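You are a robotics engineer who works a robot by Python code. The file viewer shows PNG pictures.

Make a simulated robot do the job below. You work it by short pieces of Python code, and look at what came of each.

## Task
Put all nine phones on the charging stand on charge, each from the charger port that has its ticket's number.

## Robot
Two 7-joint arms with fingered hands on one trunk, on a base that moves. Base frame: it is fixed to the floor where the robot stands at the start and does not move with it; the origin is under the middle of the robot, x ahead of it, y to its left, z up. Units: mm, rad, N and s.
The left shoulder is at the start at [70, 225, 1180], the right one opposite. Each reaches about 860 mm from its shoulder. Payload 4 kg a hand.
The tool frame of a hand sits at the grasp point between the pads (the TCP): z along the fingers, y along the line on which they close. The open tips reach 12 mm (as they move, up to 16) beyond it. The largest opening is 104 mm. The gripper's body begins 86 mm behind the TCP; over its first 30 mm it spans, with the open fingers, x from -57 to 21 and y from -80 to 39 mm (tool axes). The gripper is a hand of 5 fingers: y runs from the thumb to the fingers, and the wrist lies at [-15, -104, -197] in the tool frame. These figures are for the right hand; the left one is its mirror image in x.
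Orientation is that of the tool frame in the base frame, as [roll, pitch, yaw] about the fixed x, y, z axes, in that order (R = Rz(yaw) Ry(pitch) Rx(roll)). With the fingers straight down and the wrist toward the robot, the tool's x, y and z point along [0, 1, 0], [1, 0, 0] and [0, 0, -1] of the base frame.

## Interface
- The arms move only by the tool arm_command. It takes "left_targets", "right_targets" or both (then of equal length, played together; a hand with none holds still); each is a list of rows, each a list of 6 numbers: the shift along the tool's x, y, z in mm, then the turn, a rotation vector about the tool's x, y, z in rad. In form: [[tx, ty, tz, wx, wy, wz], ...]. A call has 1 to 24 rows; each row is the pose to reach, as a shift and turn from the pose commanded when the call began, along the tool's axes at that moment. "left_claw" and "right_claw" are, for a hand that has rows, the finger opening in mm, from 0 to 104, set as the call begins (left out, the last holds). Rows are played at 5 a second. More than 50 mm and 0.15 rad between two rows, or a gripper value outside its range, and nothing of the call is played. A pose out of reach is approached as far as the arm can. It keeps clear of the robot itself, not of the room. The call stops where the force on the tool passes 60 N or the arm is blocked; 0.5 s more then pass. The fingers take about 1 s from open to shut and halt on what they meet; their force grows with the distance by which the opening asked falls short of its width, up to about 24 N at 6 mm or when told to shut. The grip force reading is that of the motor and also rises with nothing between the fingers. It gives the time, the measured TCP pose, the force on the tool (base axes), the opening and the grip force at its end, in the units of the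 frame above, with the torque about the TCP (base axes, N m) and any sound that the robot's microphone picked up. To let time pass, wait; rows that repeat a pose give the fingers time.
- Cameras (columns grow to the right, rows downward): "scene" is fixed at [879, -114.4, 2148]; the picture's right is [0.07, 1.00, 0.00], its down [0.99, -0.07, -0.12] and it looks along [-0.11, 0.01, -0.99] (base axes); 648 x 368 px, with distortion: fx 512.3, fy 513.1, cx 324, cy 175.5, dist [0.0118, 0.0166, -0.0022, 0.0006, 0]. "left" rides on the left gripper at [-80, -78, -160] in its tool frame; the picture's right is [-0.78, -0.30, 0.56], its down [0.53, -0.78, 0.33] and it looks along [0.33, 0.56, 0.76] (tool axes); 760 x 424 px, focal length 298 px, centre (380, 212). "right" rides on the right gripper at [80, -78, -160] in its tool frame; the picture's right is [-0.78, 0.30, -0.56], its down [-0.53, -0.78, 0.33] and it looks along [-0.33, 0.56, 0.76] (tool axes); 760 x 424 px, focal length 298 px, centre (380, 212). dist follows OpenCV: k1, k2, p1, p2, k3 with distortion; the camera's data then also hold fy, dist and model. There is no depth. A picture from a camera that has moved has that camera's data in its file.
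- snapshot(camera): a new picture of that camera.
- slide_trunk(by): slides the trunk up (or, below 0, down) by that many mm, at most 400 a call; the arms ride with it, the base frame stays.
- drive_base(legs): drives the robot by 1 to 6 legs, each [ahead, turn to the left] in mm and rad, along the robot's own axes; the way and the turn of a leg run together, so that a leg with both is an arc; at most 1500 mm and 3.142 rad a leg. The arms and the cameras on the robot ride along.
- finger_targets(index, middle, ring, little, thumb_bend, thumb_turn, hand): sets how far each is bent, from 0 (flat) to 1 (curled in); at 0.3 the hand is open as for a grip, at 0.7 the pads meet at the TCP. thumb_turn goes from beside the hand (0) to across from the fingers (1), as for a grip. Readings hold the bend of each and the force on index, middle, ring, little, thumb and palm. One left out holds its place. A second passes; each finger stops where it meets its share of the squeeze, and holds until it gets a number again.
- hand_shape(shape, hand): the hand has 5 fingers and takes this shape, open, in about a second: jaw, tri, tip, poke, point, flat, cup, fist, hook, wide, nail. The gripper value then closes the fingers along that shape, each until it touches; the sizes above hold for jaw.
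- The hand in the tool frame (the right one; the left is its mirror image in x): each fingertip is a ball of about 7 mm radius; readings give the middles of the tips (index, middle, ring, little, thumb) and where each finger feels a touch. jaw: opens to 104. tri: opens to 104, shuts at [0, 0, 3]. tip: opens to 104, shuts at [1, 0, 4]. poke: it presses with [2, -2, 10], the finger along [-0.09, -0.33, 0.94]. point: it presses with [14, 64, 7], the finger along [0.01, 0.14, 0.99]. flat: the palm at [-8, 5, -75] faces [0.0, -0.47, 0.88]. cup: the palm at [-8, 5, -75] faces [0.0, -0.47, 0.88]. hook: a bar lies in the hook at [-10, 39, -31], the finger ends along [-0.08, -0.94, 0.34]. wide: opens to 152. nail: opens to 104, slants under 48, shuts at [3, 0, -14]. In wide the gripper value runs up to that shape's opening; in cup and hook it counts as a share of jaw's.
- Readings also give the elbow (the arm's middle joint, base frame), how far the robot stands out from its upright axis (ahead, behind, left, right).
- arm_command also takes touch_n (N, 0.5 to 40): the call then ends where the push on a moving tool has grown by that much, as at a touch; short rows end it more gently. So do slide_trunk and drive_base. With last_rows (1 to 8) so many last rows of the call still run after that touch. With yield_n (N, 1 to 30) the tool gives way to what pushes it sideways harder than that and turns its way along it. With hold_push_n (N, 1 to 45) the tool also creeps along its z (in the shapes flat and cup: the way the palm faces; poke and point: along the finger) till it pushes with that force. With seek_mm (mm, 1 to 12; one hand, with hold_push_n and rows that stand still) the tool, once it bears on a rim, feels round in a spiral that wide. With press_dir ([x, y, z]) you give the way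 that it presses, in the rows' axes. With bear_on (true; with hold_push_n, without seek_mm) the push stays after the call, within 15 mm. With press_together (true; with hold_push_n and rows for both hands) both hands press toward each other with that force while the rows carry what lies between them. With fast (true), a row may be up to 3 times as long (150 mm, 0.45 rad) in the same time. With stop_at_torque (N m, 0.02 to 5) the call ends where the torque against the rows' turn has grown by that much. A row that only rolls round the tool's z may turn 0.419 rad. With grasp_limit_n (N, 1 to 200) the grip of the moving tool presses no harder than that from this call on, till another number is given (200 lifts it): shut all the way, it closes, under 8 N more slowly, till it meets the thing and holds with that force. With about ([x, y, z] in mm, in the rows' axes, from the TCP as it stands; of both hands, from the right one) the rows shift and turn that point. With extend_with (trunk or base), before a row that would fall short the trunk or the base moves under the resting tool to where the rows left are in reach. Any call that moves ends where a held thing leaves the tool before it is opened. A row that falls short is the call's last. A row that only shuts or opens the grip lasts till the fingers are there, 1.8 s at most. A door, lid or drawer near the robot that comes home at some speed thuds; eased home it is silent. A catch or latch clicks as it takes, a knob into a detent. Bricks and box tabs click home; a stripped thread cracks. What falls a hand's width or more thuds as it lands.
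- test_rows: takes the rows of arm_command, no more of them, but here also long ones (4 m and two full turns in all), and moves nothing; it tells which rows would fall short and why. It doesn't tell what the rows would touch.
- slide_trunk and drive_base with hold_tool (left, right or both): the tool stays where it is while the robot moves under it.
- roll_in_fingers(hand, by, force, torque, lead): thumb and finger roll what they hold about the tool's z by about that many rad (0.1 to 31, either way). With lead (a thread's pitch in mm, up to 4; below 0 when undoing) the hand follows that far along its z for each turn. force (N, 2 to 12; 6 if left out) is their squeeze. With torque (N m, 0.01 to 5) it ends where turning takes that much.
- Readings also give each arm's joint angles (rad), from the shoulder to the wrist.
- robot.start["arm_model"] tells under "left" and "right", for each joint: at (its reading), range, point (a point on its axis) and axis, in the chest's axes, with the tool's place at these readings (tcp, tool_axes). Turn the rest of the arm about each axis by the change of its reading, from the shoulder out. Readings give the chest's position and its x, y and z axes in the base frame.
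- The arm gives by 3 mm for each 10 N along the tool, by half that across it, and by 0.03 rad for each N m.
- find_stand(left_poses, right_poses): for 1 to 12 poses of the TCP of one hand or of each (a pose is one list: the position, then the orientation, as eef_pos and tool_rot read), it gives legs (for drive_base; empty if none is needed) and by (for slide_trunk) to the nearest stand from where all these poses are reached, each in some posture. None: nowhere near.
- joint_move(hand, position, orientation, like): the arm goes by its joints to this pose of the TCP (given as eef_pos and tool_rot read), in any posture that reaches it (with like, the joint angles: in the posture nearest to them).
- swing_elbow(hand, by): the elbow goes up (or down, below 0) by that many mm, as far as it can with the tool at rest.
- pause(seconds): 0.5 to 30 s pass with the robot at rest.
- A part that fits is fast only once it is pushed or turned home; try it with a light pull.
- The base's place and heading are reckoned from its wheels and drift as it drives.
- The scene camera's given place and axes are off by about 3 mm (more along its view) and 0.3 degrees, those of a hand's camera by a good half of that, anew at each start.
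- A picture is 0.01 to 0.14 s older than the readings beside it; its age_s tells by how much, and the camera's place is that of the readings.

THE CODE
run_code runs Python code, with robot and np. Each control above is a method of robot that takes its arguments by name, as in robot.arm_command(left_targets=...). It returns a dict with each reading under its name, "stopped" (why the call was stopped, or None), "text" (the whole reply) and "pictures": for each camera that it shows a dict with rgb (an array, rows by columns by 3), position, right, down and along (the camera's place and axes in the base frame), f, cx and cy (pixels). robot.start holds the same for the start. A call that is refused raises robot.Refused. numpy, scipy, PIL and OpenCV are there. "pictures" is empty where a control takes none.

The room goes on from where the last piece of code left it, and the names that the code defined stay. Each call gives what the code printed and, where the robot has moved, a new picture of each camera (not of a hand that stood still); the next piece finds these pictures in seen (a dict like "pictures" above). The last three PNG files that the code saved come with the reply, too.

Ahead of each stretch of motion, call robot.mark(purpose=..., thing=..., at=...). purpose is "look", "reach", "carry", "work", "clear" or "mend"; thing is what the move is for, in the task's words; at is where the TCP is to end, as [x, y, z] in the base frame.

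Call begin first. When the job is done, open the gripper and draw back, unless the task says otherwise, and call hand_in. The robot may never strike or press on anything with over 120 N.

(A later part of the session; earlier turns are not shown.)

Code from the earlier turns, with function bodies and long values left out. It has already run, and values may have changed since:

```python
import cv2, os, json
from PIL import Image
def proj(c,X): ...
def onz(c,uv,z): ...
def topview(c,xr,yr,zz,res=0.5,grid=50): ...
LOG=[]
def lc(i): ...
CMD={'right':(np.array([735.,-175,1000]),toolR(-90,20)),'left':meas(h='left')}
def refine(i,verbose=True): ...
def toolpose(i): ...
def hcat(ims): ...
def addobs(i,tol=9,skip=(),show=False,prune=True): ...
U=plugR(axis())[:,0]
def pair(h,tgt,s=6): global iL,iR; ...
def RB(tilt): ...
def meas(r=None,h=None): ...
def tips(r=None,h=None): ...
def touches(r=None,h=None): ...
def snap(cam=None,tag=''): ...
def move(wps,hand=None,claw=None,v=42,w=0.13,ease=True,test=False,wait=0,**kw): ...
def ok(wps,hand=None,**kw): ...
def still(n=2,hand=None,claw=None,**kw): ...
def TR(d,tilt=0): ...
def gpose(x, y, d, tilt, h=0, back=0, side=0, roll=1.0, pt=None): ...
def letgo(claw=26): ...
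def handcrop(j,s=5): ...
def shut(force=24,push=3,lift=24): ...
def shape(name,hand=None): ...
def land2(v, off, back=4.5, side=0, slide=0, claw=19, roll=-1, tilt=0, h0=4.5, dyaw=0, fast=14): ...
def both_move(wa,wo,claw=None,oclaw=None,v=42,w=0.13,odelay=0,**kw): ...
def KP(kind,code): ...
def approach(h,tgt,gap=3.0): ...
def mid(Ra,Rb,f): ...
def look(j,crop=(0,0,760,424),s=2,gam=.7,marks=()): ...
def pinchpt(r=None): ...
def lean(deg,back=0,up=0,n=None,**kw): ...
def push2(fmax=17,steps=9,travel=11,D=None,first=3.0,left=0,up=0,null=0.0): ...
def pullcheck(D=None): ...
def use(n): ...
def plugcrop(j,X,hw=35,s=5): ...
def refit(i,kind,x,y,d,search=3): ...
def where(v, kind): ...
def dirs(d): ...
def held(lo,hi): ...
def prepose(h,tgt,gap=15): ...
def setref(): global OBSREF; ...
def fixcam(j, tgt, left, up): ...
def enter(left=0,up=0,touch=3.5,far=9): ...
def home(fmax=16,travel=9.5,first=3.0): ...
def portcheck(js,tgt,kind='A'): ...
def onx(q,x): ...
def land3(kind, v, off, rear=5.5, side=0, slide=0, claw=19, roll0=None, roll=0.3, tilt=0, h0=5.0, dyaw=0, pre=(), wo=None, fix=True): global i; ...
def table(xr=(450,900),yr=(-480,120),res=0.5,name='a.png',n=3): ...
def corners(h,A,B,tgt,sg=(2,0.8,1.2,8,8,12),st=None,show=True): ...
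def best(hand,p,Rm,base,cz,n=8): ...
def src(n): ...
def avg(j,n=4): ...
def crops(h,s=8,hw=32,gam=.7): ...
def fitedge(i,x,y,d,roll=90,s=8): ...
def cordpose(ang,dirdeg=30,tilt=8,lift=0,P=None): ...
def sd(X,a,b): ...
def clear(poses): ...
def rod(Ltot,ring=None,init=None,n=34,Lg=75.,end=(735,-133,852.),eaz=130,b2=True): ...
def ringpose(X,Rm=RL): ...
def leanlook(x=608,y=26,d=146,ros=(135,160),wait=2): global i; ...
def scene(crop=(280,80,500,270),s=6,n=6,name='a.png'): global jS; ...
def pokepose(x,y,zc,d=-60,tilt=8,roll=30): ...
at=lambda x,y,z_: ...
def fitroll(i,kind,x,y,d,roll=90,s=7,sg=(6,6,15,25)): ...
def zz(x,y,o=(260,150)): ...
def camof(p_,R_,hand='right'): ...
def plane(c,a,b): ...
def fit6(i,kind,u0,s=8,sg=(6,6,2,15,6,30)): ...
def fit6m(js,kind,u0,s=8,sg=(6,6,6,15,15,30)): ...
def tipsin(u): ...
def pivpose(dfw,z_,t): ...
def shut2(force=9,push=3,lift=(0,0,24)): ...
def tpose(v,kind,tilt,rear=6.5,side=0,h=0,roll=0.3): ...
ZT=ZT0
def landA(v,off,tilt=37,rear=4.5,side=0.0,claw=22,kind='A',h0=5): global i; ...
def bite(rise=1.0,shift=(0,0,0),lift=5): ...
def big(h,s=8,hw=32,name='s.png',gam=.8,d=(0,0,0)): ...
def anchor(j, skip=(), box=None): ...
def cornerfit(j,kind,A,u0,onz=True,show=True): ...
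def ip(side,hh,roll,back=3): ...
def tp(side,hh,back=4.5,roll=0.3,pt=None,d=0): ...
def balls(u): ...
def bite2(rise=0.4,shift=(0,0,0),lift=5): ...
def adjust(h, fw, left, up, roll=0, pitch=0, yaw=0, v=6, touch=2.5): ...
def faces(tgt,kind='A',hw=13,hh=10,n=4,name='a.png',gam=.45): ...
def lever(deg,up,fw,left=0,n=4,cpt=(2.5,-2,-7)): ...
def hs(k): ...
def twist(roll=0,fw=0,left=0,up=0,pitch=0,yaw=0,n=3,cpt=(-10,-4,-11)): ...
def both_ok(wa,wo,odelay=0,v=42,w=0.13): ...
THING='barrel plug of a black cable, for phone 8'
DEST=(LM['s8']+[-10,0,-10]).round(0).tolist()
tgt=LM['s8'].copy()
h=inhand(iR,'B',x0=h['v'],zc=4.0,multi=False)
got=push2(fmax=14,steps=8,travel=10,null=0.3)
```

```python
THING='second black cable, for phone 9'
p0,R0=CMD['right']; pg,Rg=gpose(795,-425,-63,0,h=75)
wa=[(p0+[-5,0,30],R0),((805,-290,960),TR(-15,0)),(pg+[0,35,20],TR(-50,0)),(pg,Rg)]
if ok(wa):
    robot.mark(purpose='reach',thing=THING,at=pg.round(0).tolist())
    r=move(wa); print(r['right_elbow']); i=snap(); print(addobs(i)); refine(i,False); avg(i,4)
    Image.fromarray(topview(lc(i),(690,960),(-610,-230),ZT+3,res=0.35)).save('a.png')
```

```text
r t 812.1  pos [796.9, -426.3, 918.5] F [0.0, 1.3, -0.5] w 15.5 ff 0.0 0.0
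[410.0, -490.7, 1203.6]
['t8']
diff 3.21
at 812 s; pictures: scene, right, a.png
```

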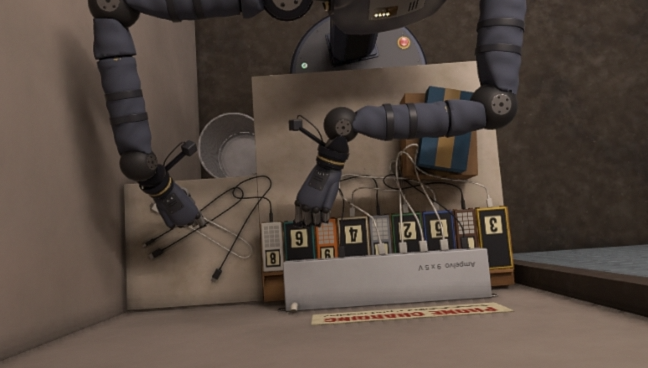

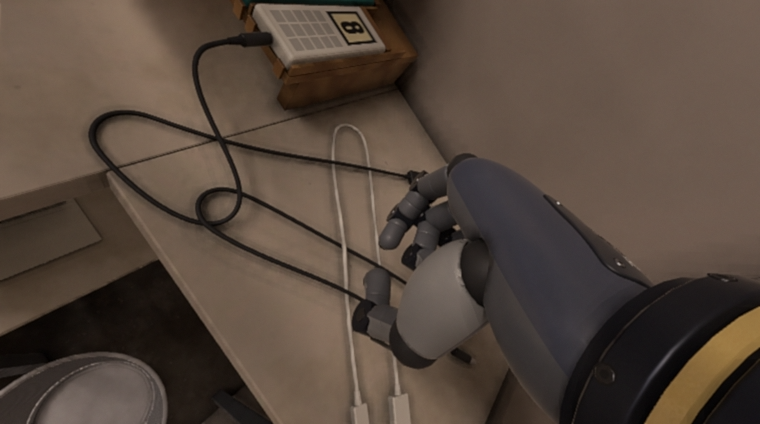

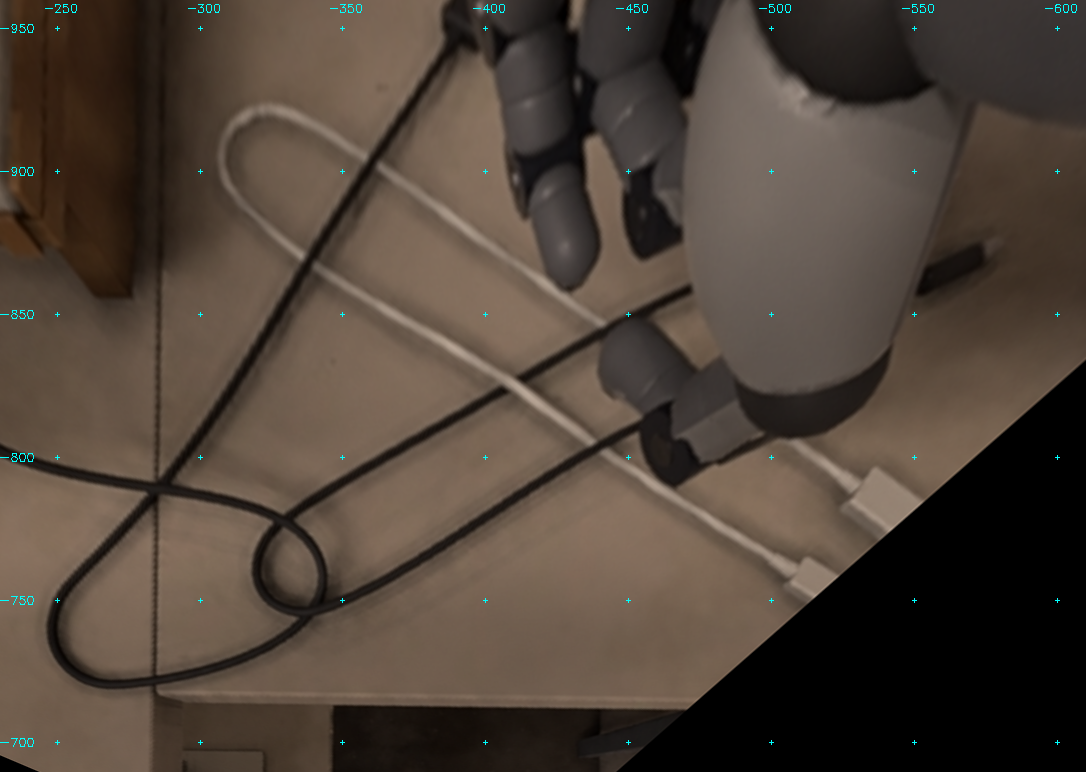

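```python
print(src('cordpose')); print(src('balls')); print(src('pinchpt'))
js=snap('scene'); avg(js,6)
def cordline(j,P0,P1,zz=2.5,n=9,dark=True,w=12):
    c=lc(j); g=cv2.GaussianBlur(c['rgb'].astype(np.float32).mean(2),(0,0),0.8); P0,P1=np.array(P0,float),np.array(P1,float); d=(P1-P0)/np.linalg.norm(P1-P0); nn=np.array([-d[1],d[0]]); out=[]
    for f in np.linspace(0,1,n):
        s=np.linspace(-w,w,97); X=np.c_[P0+f*(P1-P0)+np.outer(s,nn),np.full(97,ZT+zz)]; u=proj(c,X).astype(np.float32); a=cv2.remap(g,u[None,:,0],u[None,:,1],cv2.INTER_LINEAR)[0]
        a=(np.median(a)-a)*(1 if dark else -1); m=np.clip(a-0.5*a.max(),0,None); out.append((X[:,:2]*m[:,None]).sum(0)/m.sum())
    return np.array(out)
for zz_ in(2.5,6):
    print(zz_,cordline(i,(763,-372),(795,-428),zz_,5).round(1).tolist()); print('   ',cordline(js,(763,-372),(795,-428),zz_,5).round(1).tolist())
```

```text
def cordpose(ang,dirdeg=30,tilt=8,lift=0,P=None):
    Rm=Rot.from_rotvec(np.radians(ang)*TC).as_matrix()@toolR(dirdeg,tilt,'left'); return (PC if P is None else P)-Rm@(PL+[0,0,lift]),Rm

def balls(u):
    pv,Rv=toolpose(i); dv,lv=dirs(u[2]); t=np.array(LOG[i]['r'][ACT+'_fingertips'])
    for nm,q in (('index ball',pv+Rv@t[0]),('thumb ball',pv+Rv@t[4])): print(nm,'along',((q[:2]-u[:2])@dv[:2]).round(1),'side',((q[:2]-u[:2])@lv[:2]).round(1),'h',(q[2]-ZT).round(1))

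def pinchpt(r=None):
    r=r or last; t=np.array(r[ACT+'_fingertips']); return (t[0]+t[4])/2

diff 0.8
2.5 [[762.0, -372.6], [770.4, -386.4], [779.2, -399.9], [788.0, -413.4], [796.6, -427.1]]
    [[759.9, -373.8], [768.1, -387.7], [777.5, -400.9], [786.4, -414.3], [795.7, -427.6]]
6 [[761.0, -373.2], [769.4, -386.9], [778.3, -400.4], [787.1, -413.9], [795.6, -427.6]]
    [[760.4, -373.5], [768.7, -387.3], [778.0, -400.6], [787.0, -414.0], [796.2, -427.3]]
at 812 s; pictures: none, as the robot has not moved
```

```python
pv,Rv=toolpose(i); off=pv-CMD['right'][0]; print(off)
pg,Rg=gpose(782,-406,-57,0,h=1.0); pg[:2]-=off[:2]
robot.mark(purpose='reach',thing=THING,at=pg.round(0).tolist())
r=move([(pg+[0,0,28],Rg),(pg+[0,0,11],Rg)],claw=14,v=25); j1=snap()
r=move([(pg,Rg)],v=5,ease=False,touch_n=3); tips(); touches(); j2=snap()
Image.fromarray(hcat([handcrop(j) for j in(j1,j2)])).save('s.png')
```

```text
[-1.39  2.32 -0.3 ]
r t 813.3  pos [785.0, -410.3, 855.8] F [-0.1, 0.7, -0.2] w 15.5 ff 0.1 0.0
r t 814.3  pos [786.5, -410.0, 843.1] F [0.3, 0.5, 1.3] w 15.6 ff 0.4 0.0
tips [  2.1  15.2 -14.8] [  2.8 -15.  -15.5]
touch [(0, [6.5, 10.1, -7.2], [791, -399, 850])]
at 814 s; pictures: scene, right, s.png
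```

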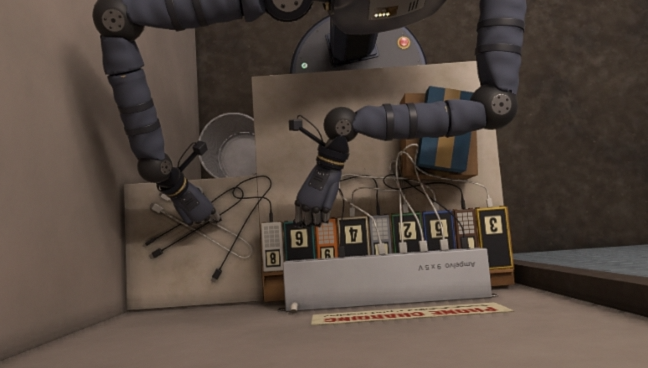

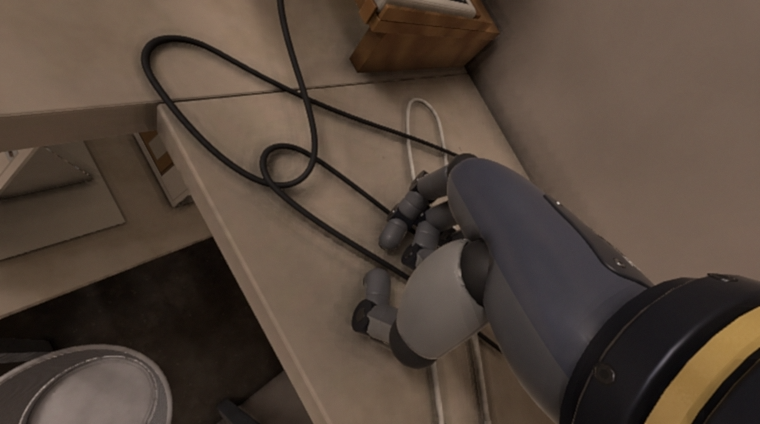

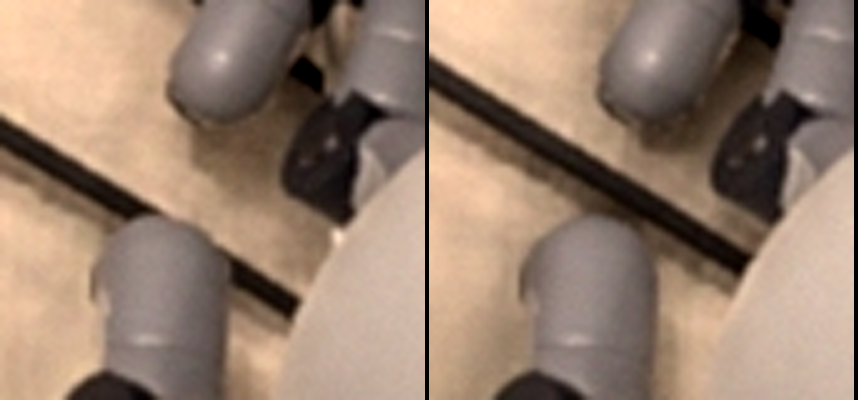

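```python
r=still(1,claw=0,grasp_limit_n=8); tips(); touches(); j1=snap()
p0,R0=CMD['right']; dv,lv=dirs(-57)
robot.mark(purpose='carry',thing=THING,at=(p0-75*dv+[0,0,95]).round(0).tolist())
wa=[(p0-12*dv+[0,0,30],R0),(p0-40*dv+[0,0,72],R0),(p0-75*dv+[0,0,95],R0)]
if ok(wa): r=move(wa,v=18); tips(); touches(); print(r['right_elbow'])
j2=snap(); j3=snap('left'); Image.fromarray(hcat([handcrop(j) for j in(j1,j2)])).save('s.png'); scene((130,165,290,295),6,4,name='b.png')
```

```text
r t 816.1  pos [786.3, -410.3, 843.2] F [-0.3, 0.1, 0.2] w 0.1 ff 0.0 0.0
tips [  5.4   2.3 -14.6] [  2.5 -11.8 -16.5]
touch None
r t 818.4  pos [744.6, -344.6, 938.8] F [0.2, 0.4, 0.1] w 0.1 ff 0.0 0.0
tips [  6.4   1.1 -13.6] [  3.1 -10.8 -14.9]
touch None
[375.8, -488.1, 1225.2]
at 818 s; pictures: scene, right, s.png, b.png
```

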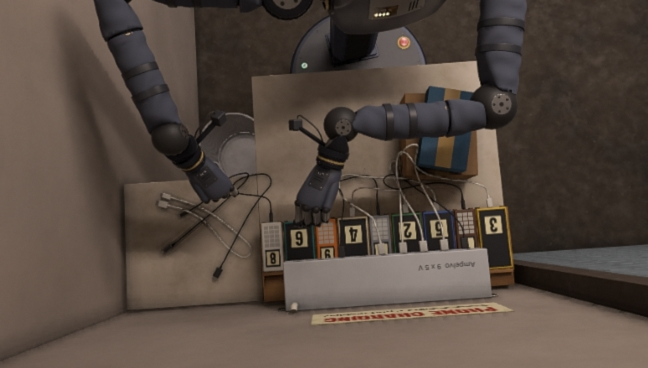

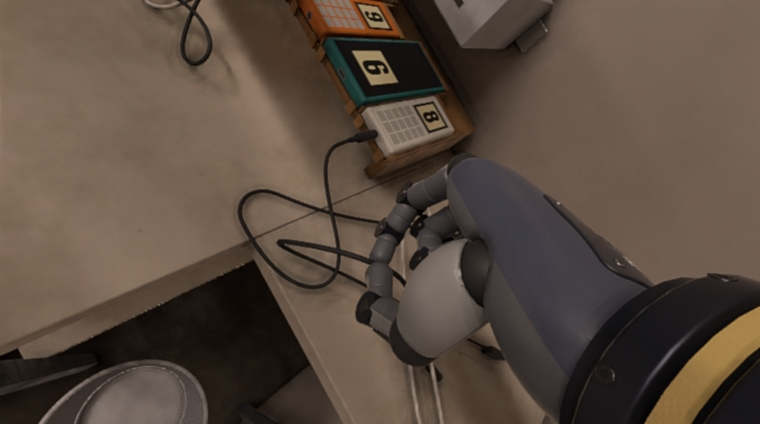

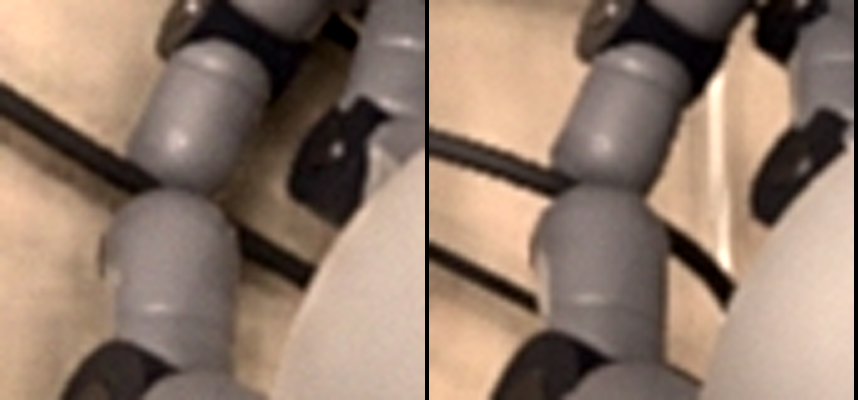

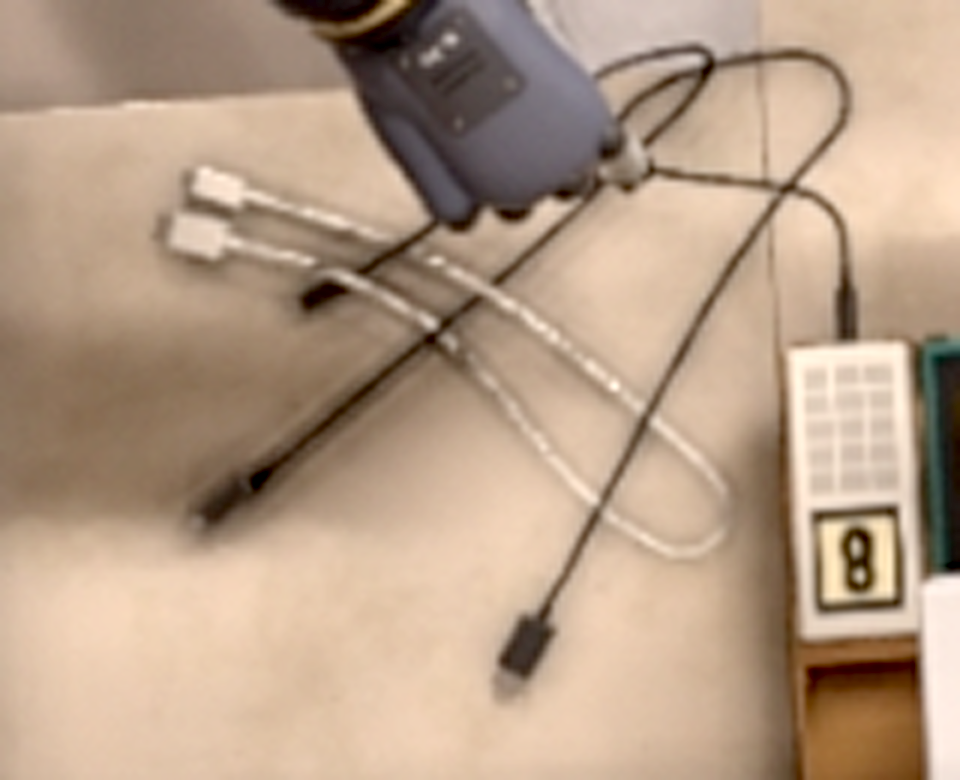

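```python
p0,R0=CMD['right']
wa=[(p0-8*dv+[0,0,28],R0),(p0-20*dv+[0,0,50],R0)]
if ok(wa): r=move(wa,v=14); tips(); touches(); print(r['right_elbow'])
j2=snap(); scene((130,165,290,295),6,4,name='b.png')
```

```text
r t 819.8  pos [734.2, -329.7, 987.1] F [-0.1, -0.3, -0.3] w 0.1 ff 0.1 0.1
tips [  6.4   1.1 -13.6] [  3.1 -10.8 -14.9]
touch None
[356.3, -488.0, 1234.5]
at 820 s; pictures: scene, right, b.png
```

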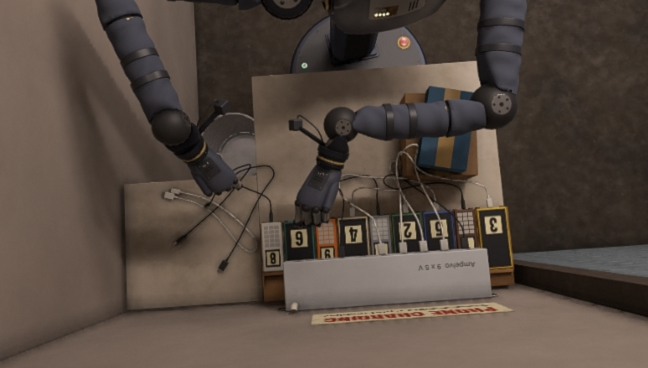

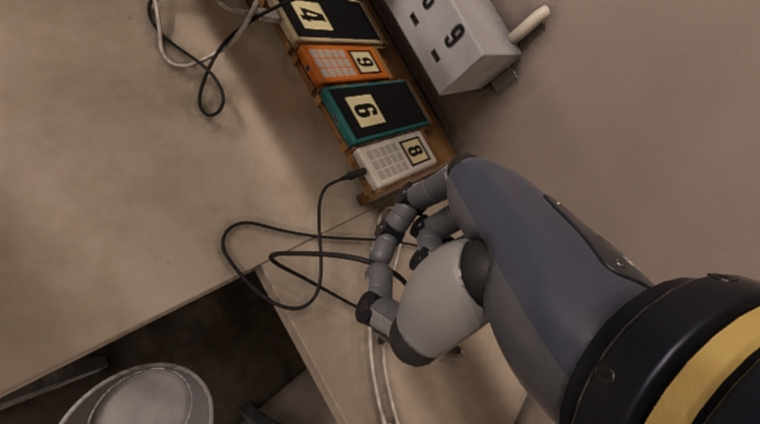

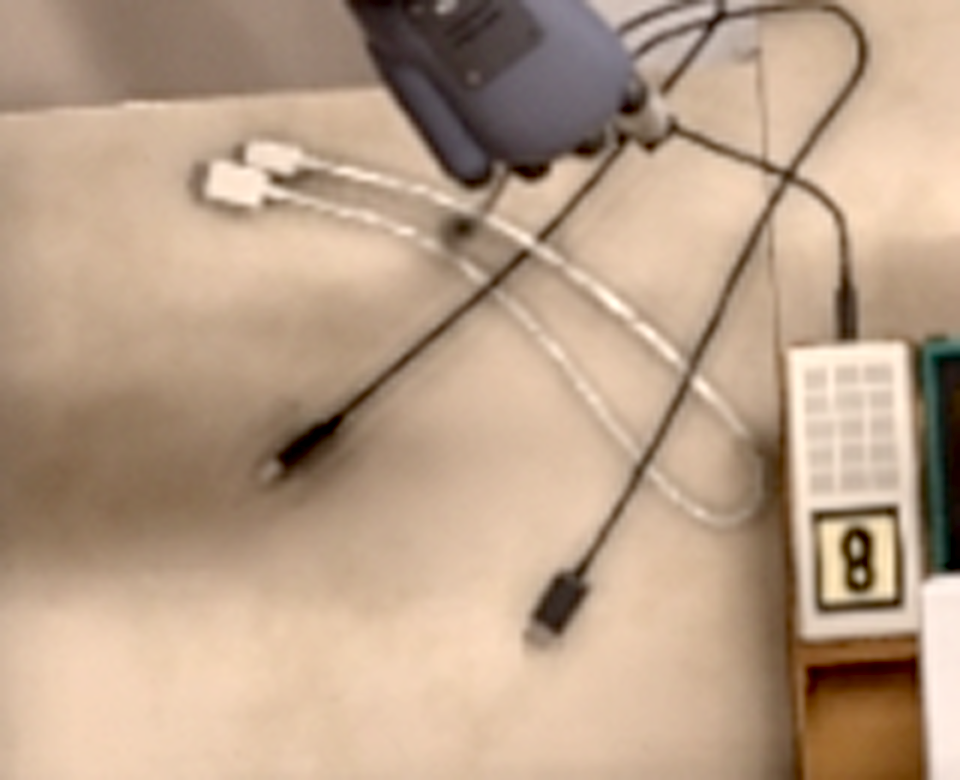

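```python
i=snap(); addobs(i); refine(i,False); avg(i,3); js=snap('scene'); avg(js,6); jl=snap('left')
Image.fromarray(hcat([look(i,(330,290,480,424),5,gam=.7),look(js,(150,165,250,270),7,gam=.7)])).save('s.png')
Image.fromarray(topview(lc(js),(680,980),(-600,-230),ZT+3,res=0.38)).save('a.png')
Image.fromarray(LOG[jl]['c']['rgb']).save('l.png')
```

```text
diff 5.2
diff 0.8
at 825 s; pictures: s.png, a.png, l.png
```

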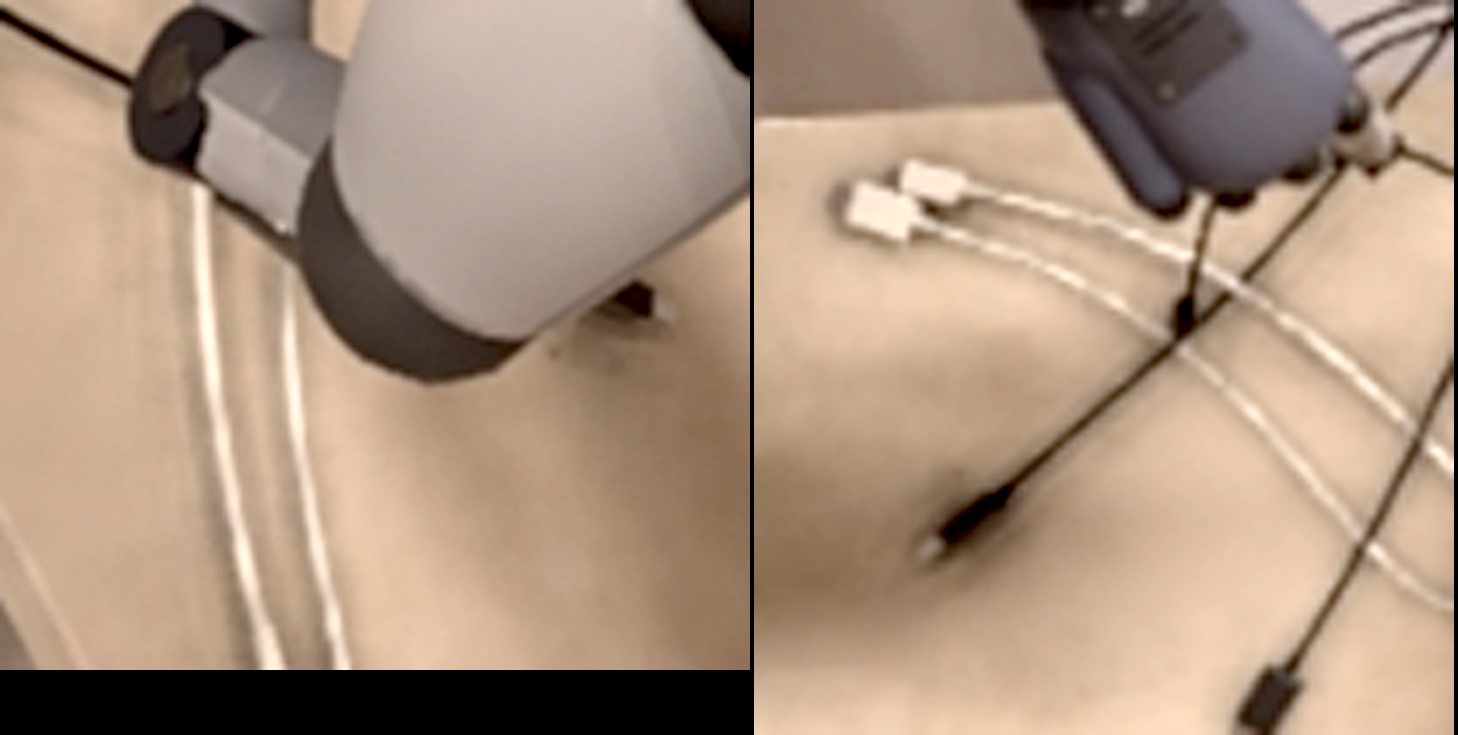

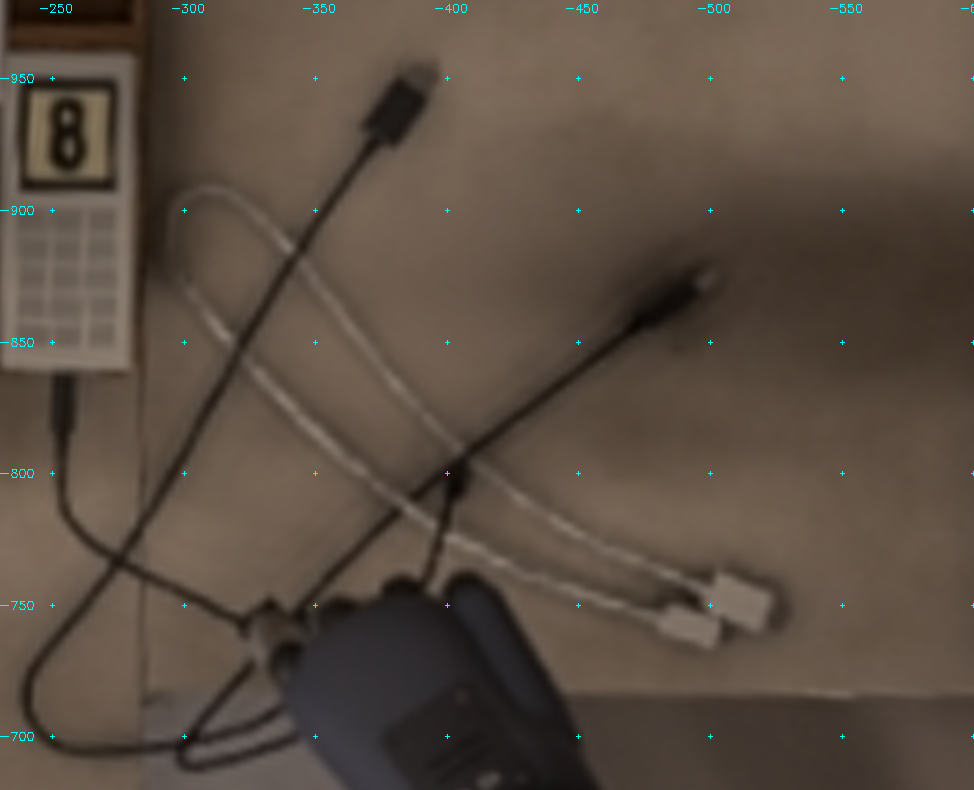

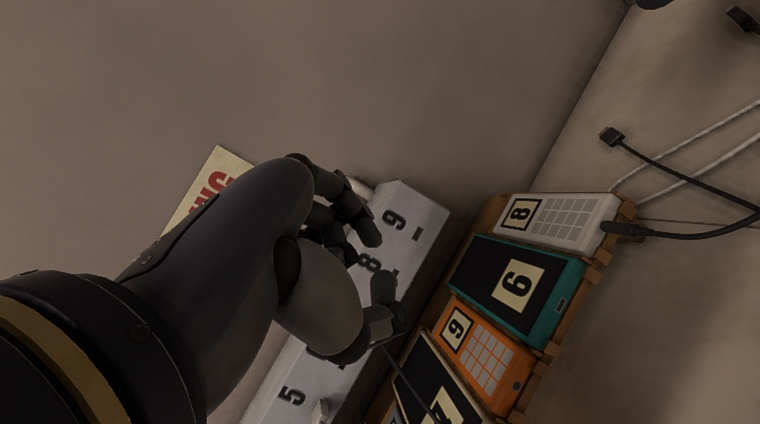

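```python
p0,R0=CMD['right']; R1=TR(-63,0); dv,lv=dirs(-65)
a=np.array([764,-425,p0[2]+8]); robot.mark(purpose='carry',thing=THING,at=[750,-352,870])
wa=[(p0+[10,-35,12],mid(R0,R1,.4)),(a,R1),(a+[0,0,-35],R1)]
if ok(wa): r=move(wa,v=20); print(r['right_elbow'])
js=snap('scene'); Image.fromarray(topview(lc(js),(680,980),(-600,-230),ZT+3,res=0.38)).save('a.png')
```

```text
r t 827.7  pos [762.7, -425.2, 963.2] F [-0.4, 0.5, 0.8] w 0.1 ff 0.0 0.0
[370.9, -490.2, 1225.5]
at 828 s; pictures: scene, right, a.png
```

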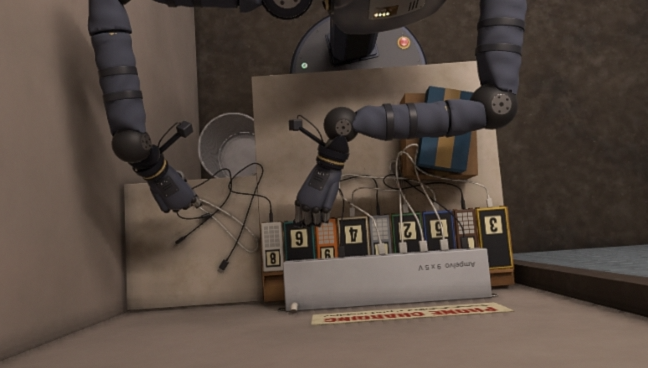

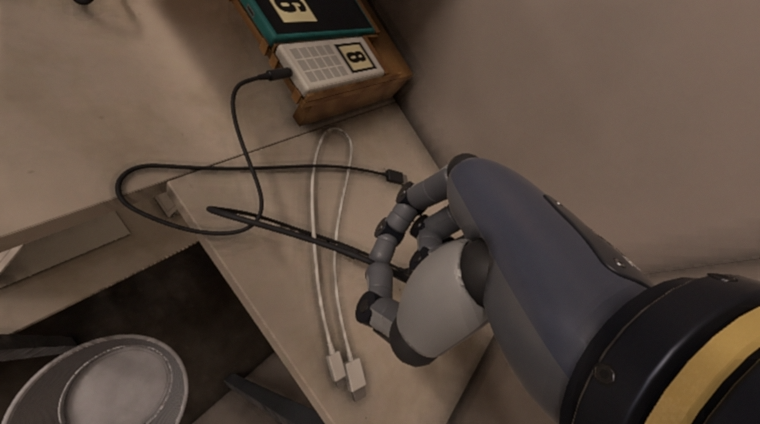

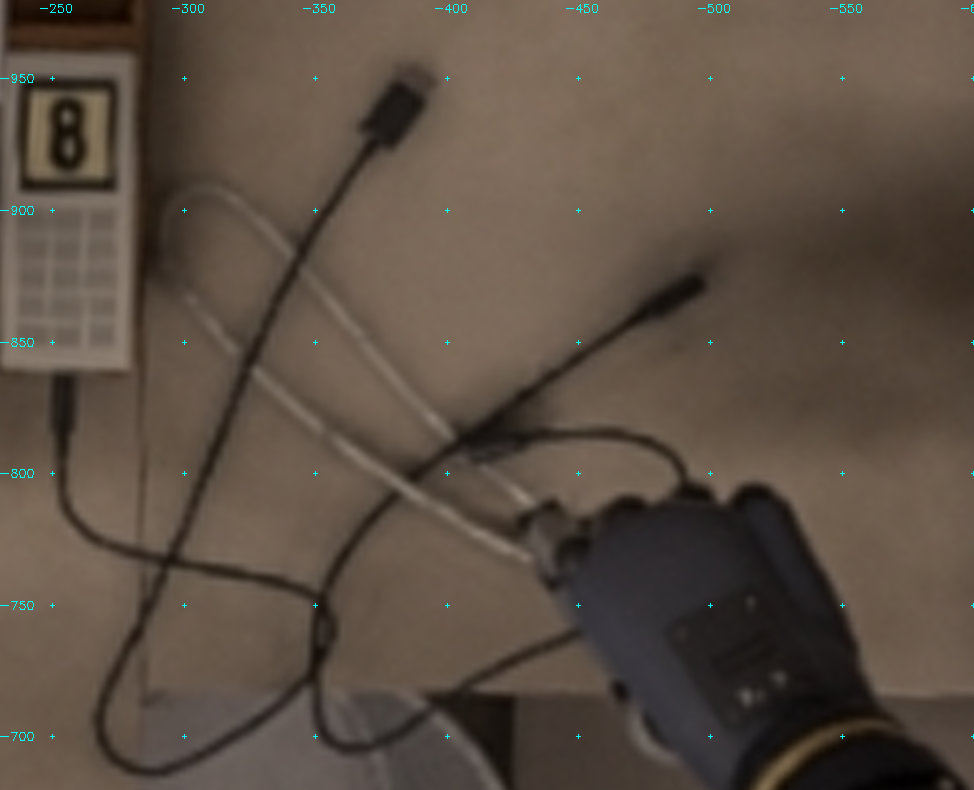

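```python
p0,R0=CMD['right']; robot.mark(purpose='mend',thing=THING,at=[768,-425,1028])
wa=[(np.array([768,-425,1028.]),R0)]
if ok(wa): r=move(wa,v=12); print(r['right_elbow'])
js=snap('scene'); Image.fromarray(topview(lc(js),(680,980),(-600,-230),ZT+3,res=0.38)).save('a.png')
```

```text
r t 829.9  pos [766.7, -425.5, 1028.0] F [-0.2, 0.9, 0.6] w 0.1 ff 0.0 0.0
[372.8, -488.5, 1224.1]
at 830 s; pictures: scene, right, a.png
```

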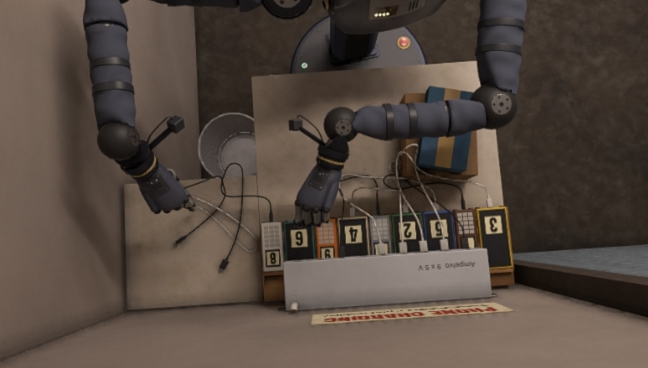

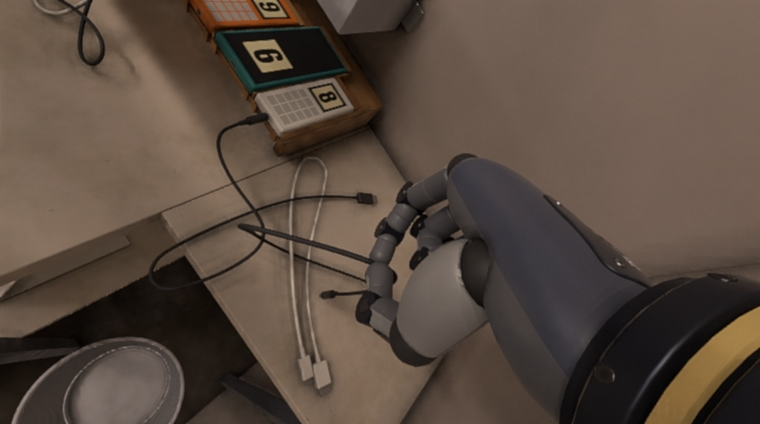

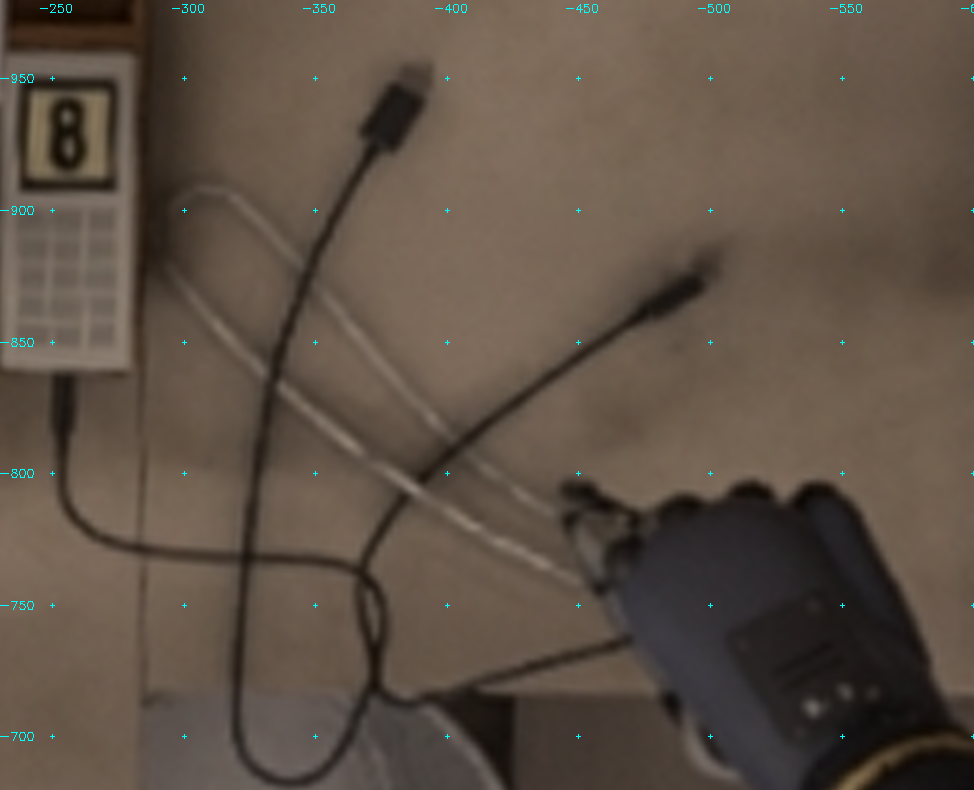

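```python
i=snap(); addobs(i); refine(i,False); js=snap('scene')
Image.fromarray(hcat([look(i,(290,240,410,340),5,gam=.7),look(js,(140,170,230,250),6,gam=.7)])).save('s.png')
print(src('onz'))
for zz_ in(860,875,890,905): print(zz_,onz(lc(i),(322,295),zz_).round(0))
```

```text
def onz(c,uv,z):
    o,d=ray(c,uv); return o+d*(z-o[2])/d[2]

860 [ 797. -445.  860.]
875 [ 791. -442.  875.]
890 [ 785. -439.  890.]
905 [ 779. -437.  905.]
at 831 s; pictures: s.png
```

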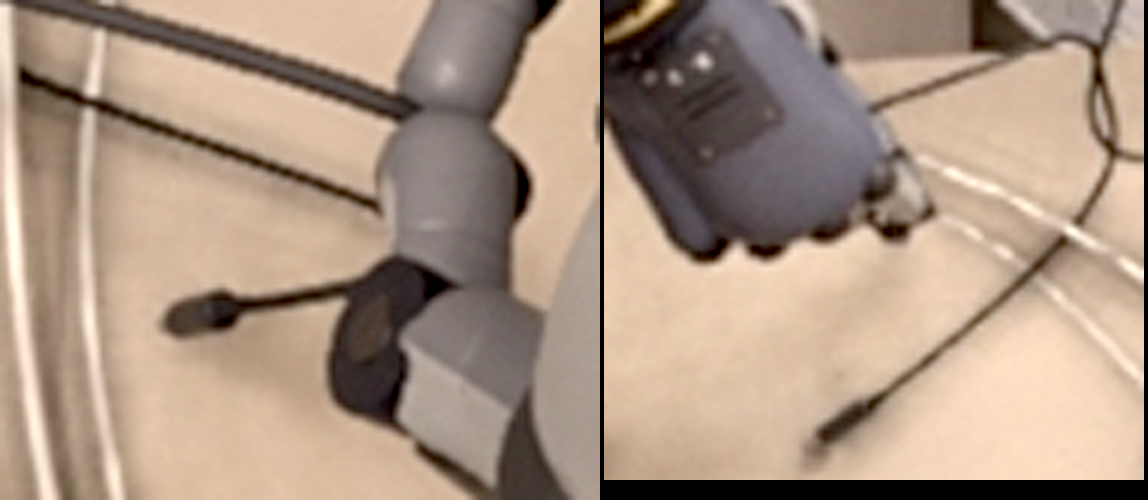

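```python
p0,R0=CMD['right']; dv,lv=dirs(-65); tip=np.array([824,-500,ZT]); robot.mark(purpose='carry',thing=THING,at=[756,-355,885])
arc=lambda th,Lr=166: tip-Lr*np.sin(np.radians(th))*dv+[0,0,Lr*np.cos(np.radians(th))-12]
wa=[(np.array([806,-484,1026.]),R0),(arc(10,170),R0),(arc(28),R0),(arc(48),R0)]
print([w[0].round(0) for w in wa])
if ok(wa): r=move(wa,v=20); print(r['right_elbow'])
js=snap('scene'); Image.fromarray(topview(lc(js),(680,980),(-600,-230),ZT+3,res=0.38)).save('a.png')
```

```text
[array([ 806., -484., 1026.]), array([ 812., -473., 1005.]), array([ 791., -429.,  984.]), array([ 772., -388.,  949.])]
r t 833.9  pos [771.6, -387.4, 948.8] F [0.0, -0.7, -0.5] w 0.1 ff 0.1 0.0
[386.2, -486.9, 1220.6]
at 834 s; pictures: scene, right, a.png
```

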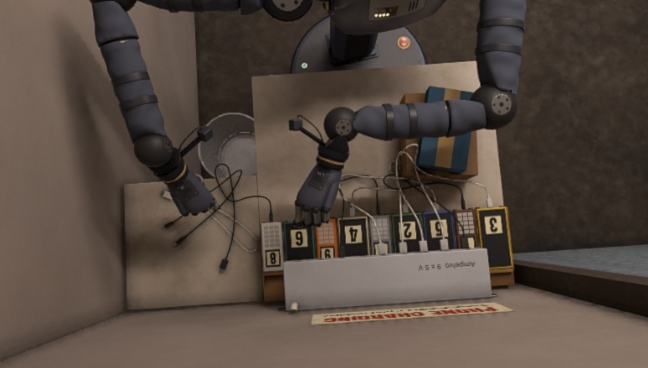

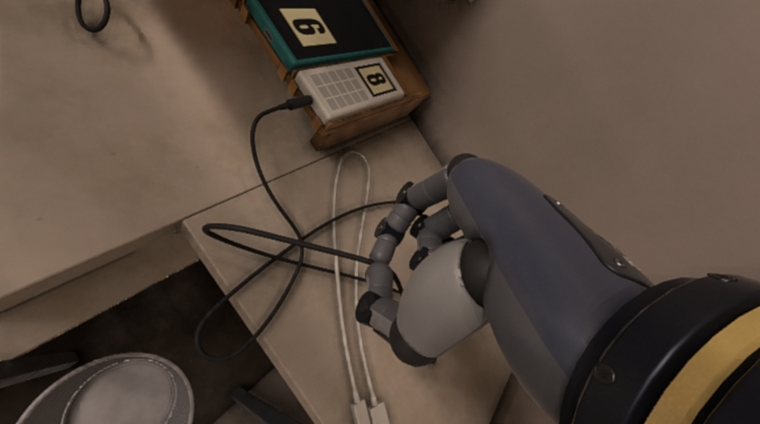

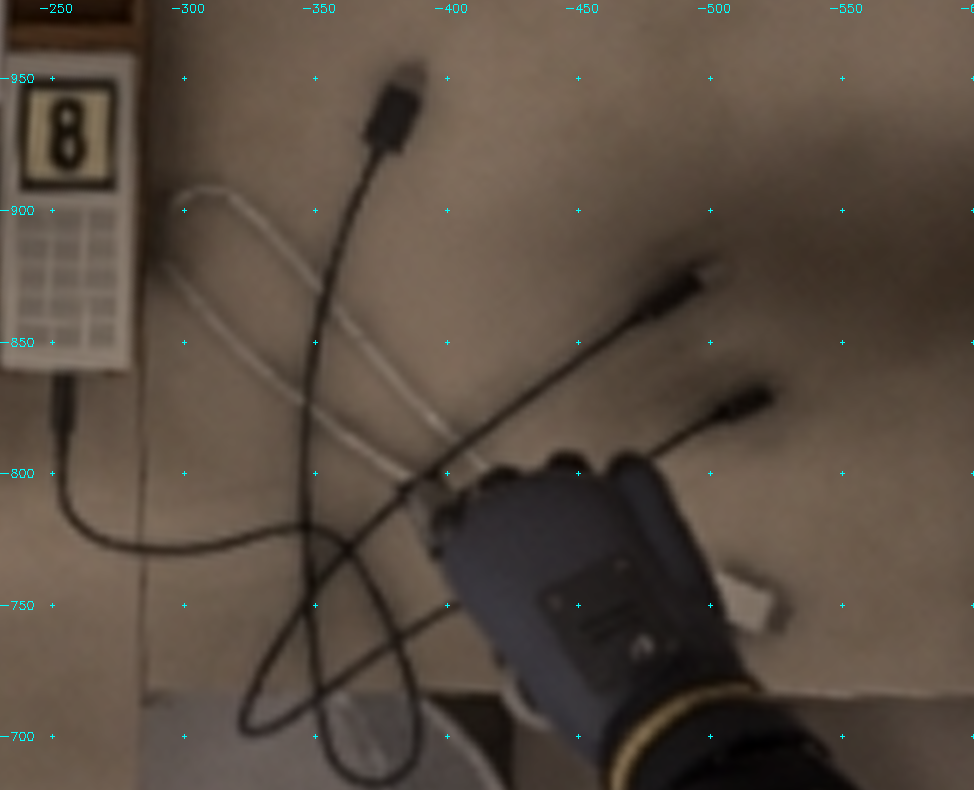

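```python
wa=[(np.array([762,-362,912.]),R0),(np.array([756,-348,876.]),R0)]
if ok(wa): r=move(wa,v=18); print(r['right_elbow'])
robot.mark(purpose='clear',thing=THING,at=[790,-440,915])
r=still(1,claw=14,grasp_limit_n=24); tips()
js=snap('scene'); Image.fromarray(topview(lc(js),(680,980),(-600,-230),ZT+3,res=0.38)).save('a.png')
```

```text
r t 835.5  pos [754.2, -347.4, 875.5] F [-0.5, -1.1, -0.2] w 0.1 ff 0.0 0.0
[400.1, -490.2, 1215.1]
r t 836.7  pos [754.5, -347.5, 875.4] F [0.1, 0.4, -0.6] w 14.8 ff 0.0 0.0
tips [  2.8  14.8 -14.4] [  2.6 -16.2 -15. ]
at 837 s; pictures: scene, right, a.png
```

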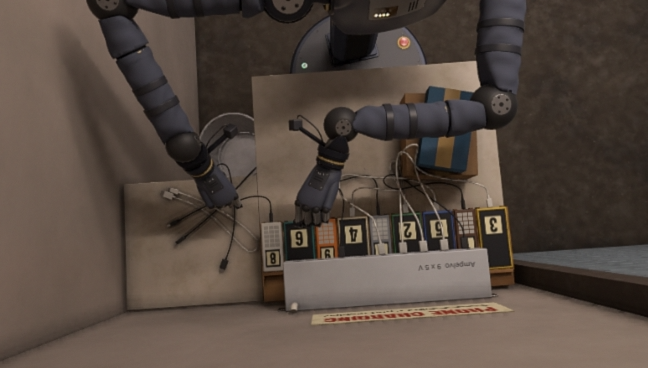

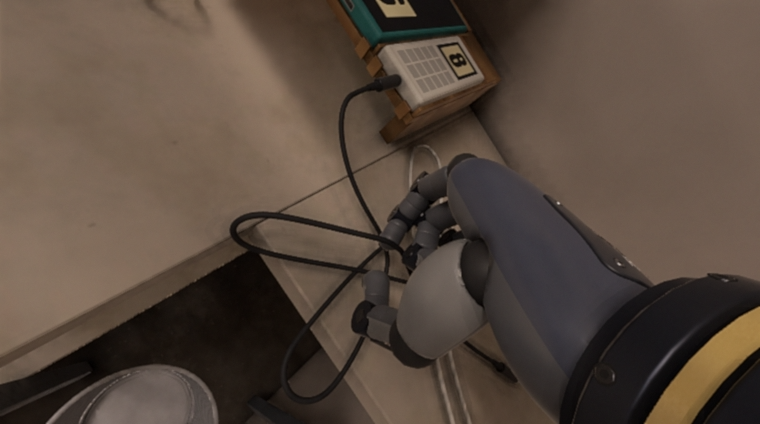

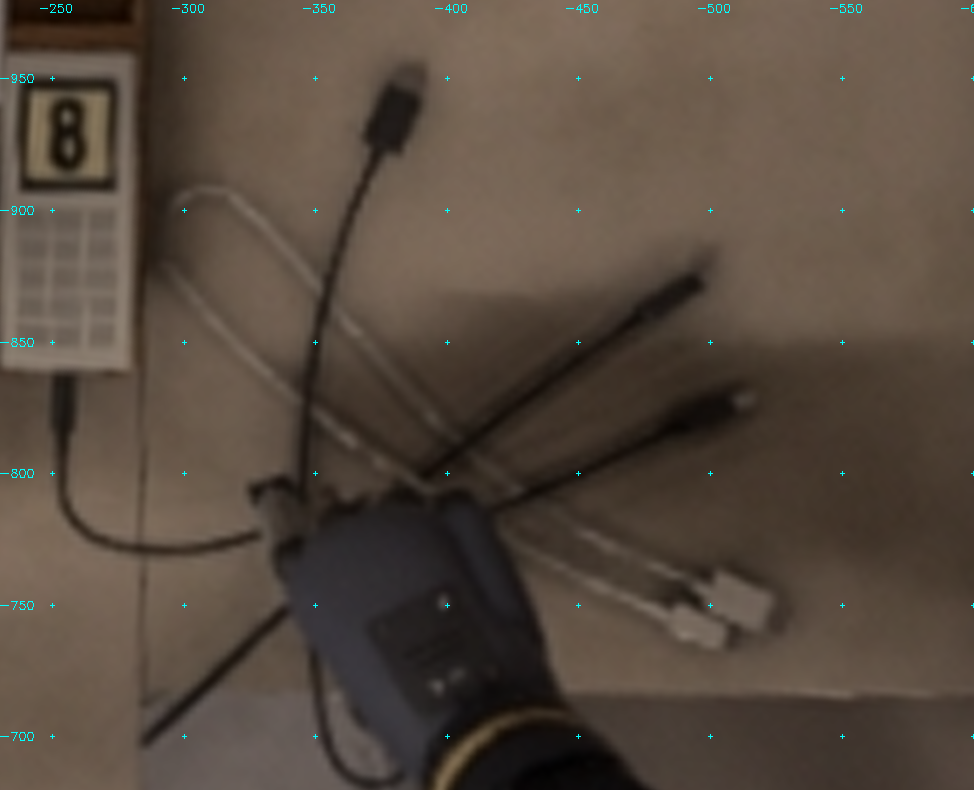

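```python
p0,R0=CMD['right']; dv,lv=dirs(-63)
wa=[(p0+6*lv+[0,0,12],R0),(p0+14*lv+20*dv+[0,0,50],R0),(p0+10*lv+55*dv+[0,0,68],R0)]
if ok(wa): r=move(wa,v=22,claw=42,wait=1)
js=snap('scene'); Image.fromarray(topview(lc(js),(680,980),(-600,-230),ZT+3,res=0.38)).save('a.png')
```

```text
r t 838.9  pos [789.6, -392.0, 944.7] F [0.7, -0.2, 0.3] w 40.9 ff 0.0 0.0
at 839 s; pictures: scene, right, a.png
```

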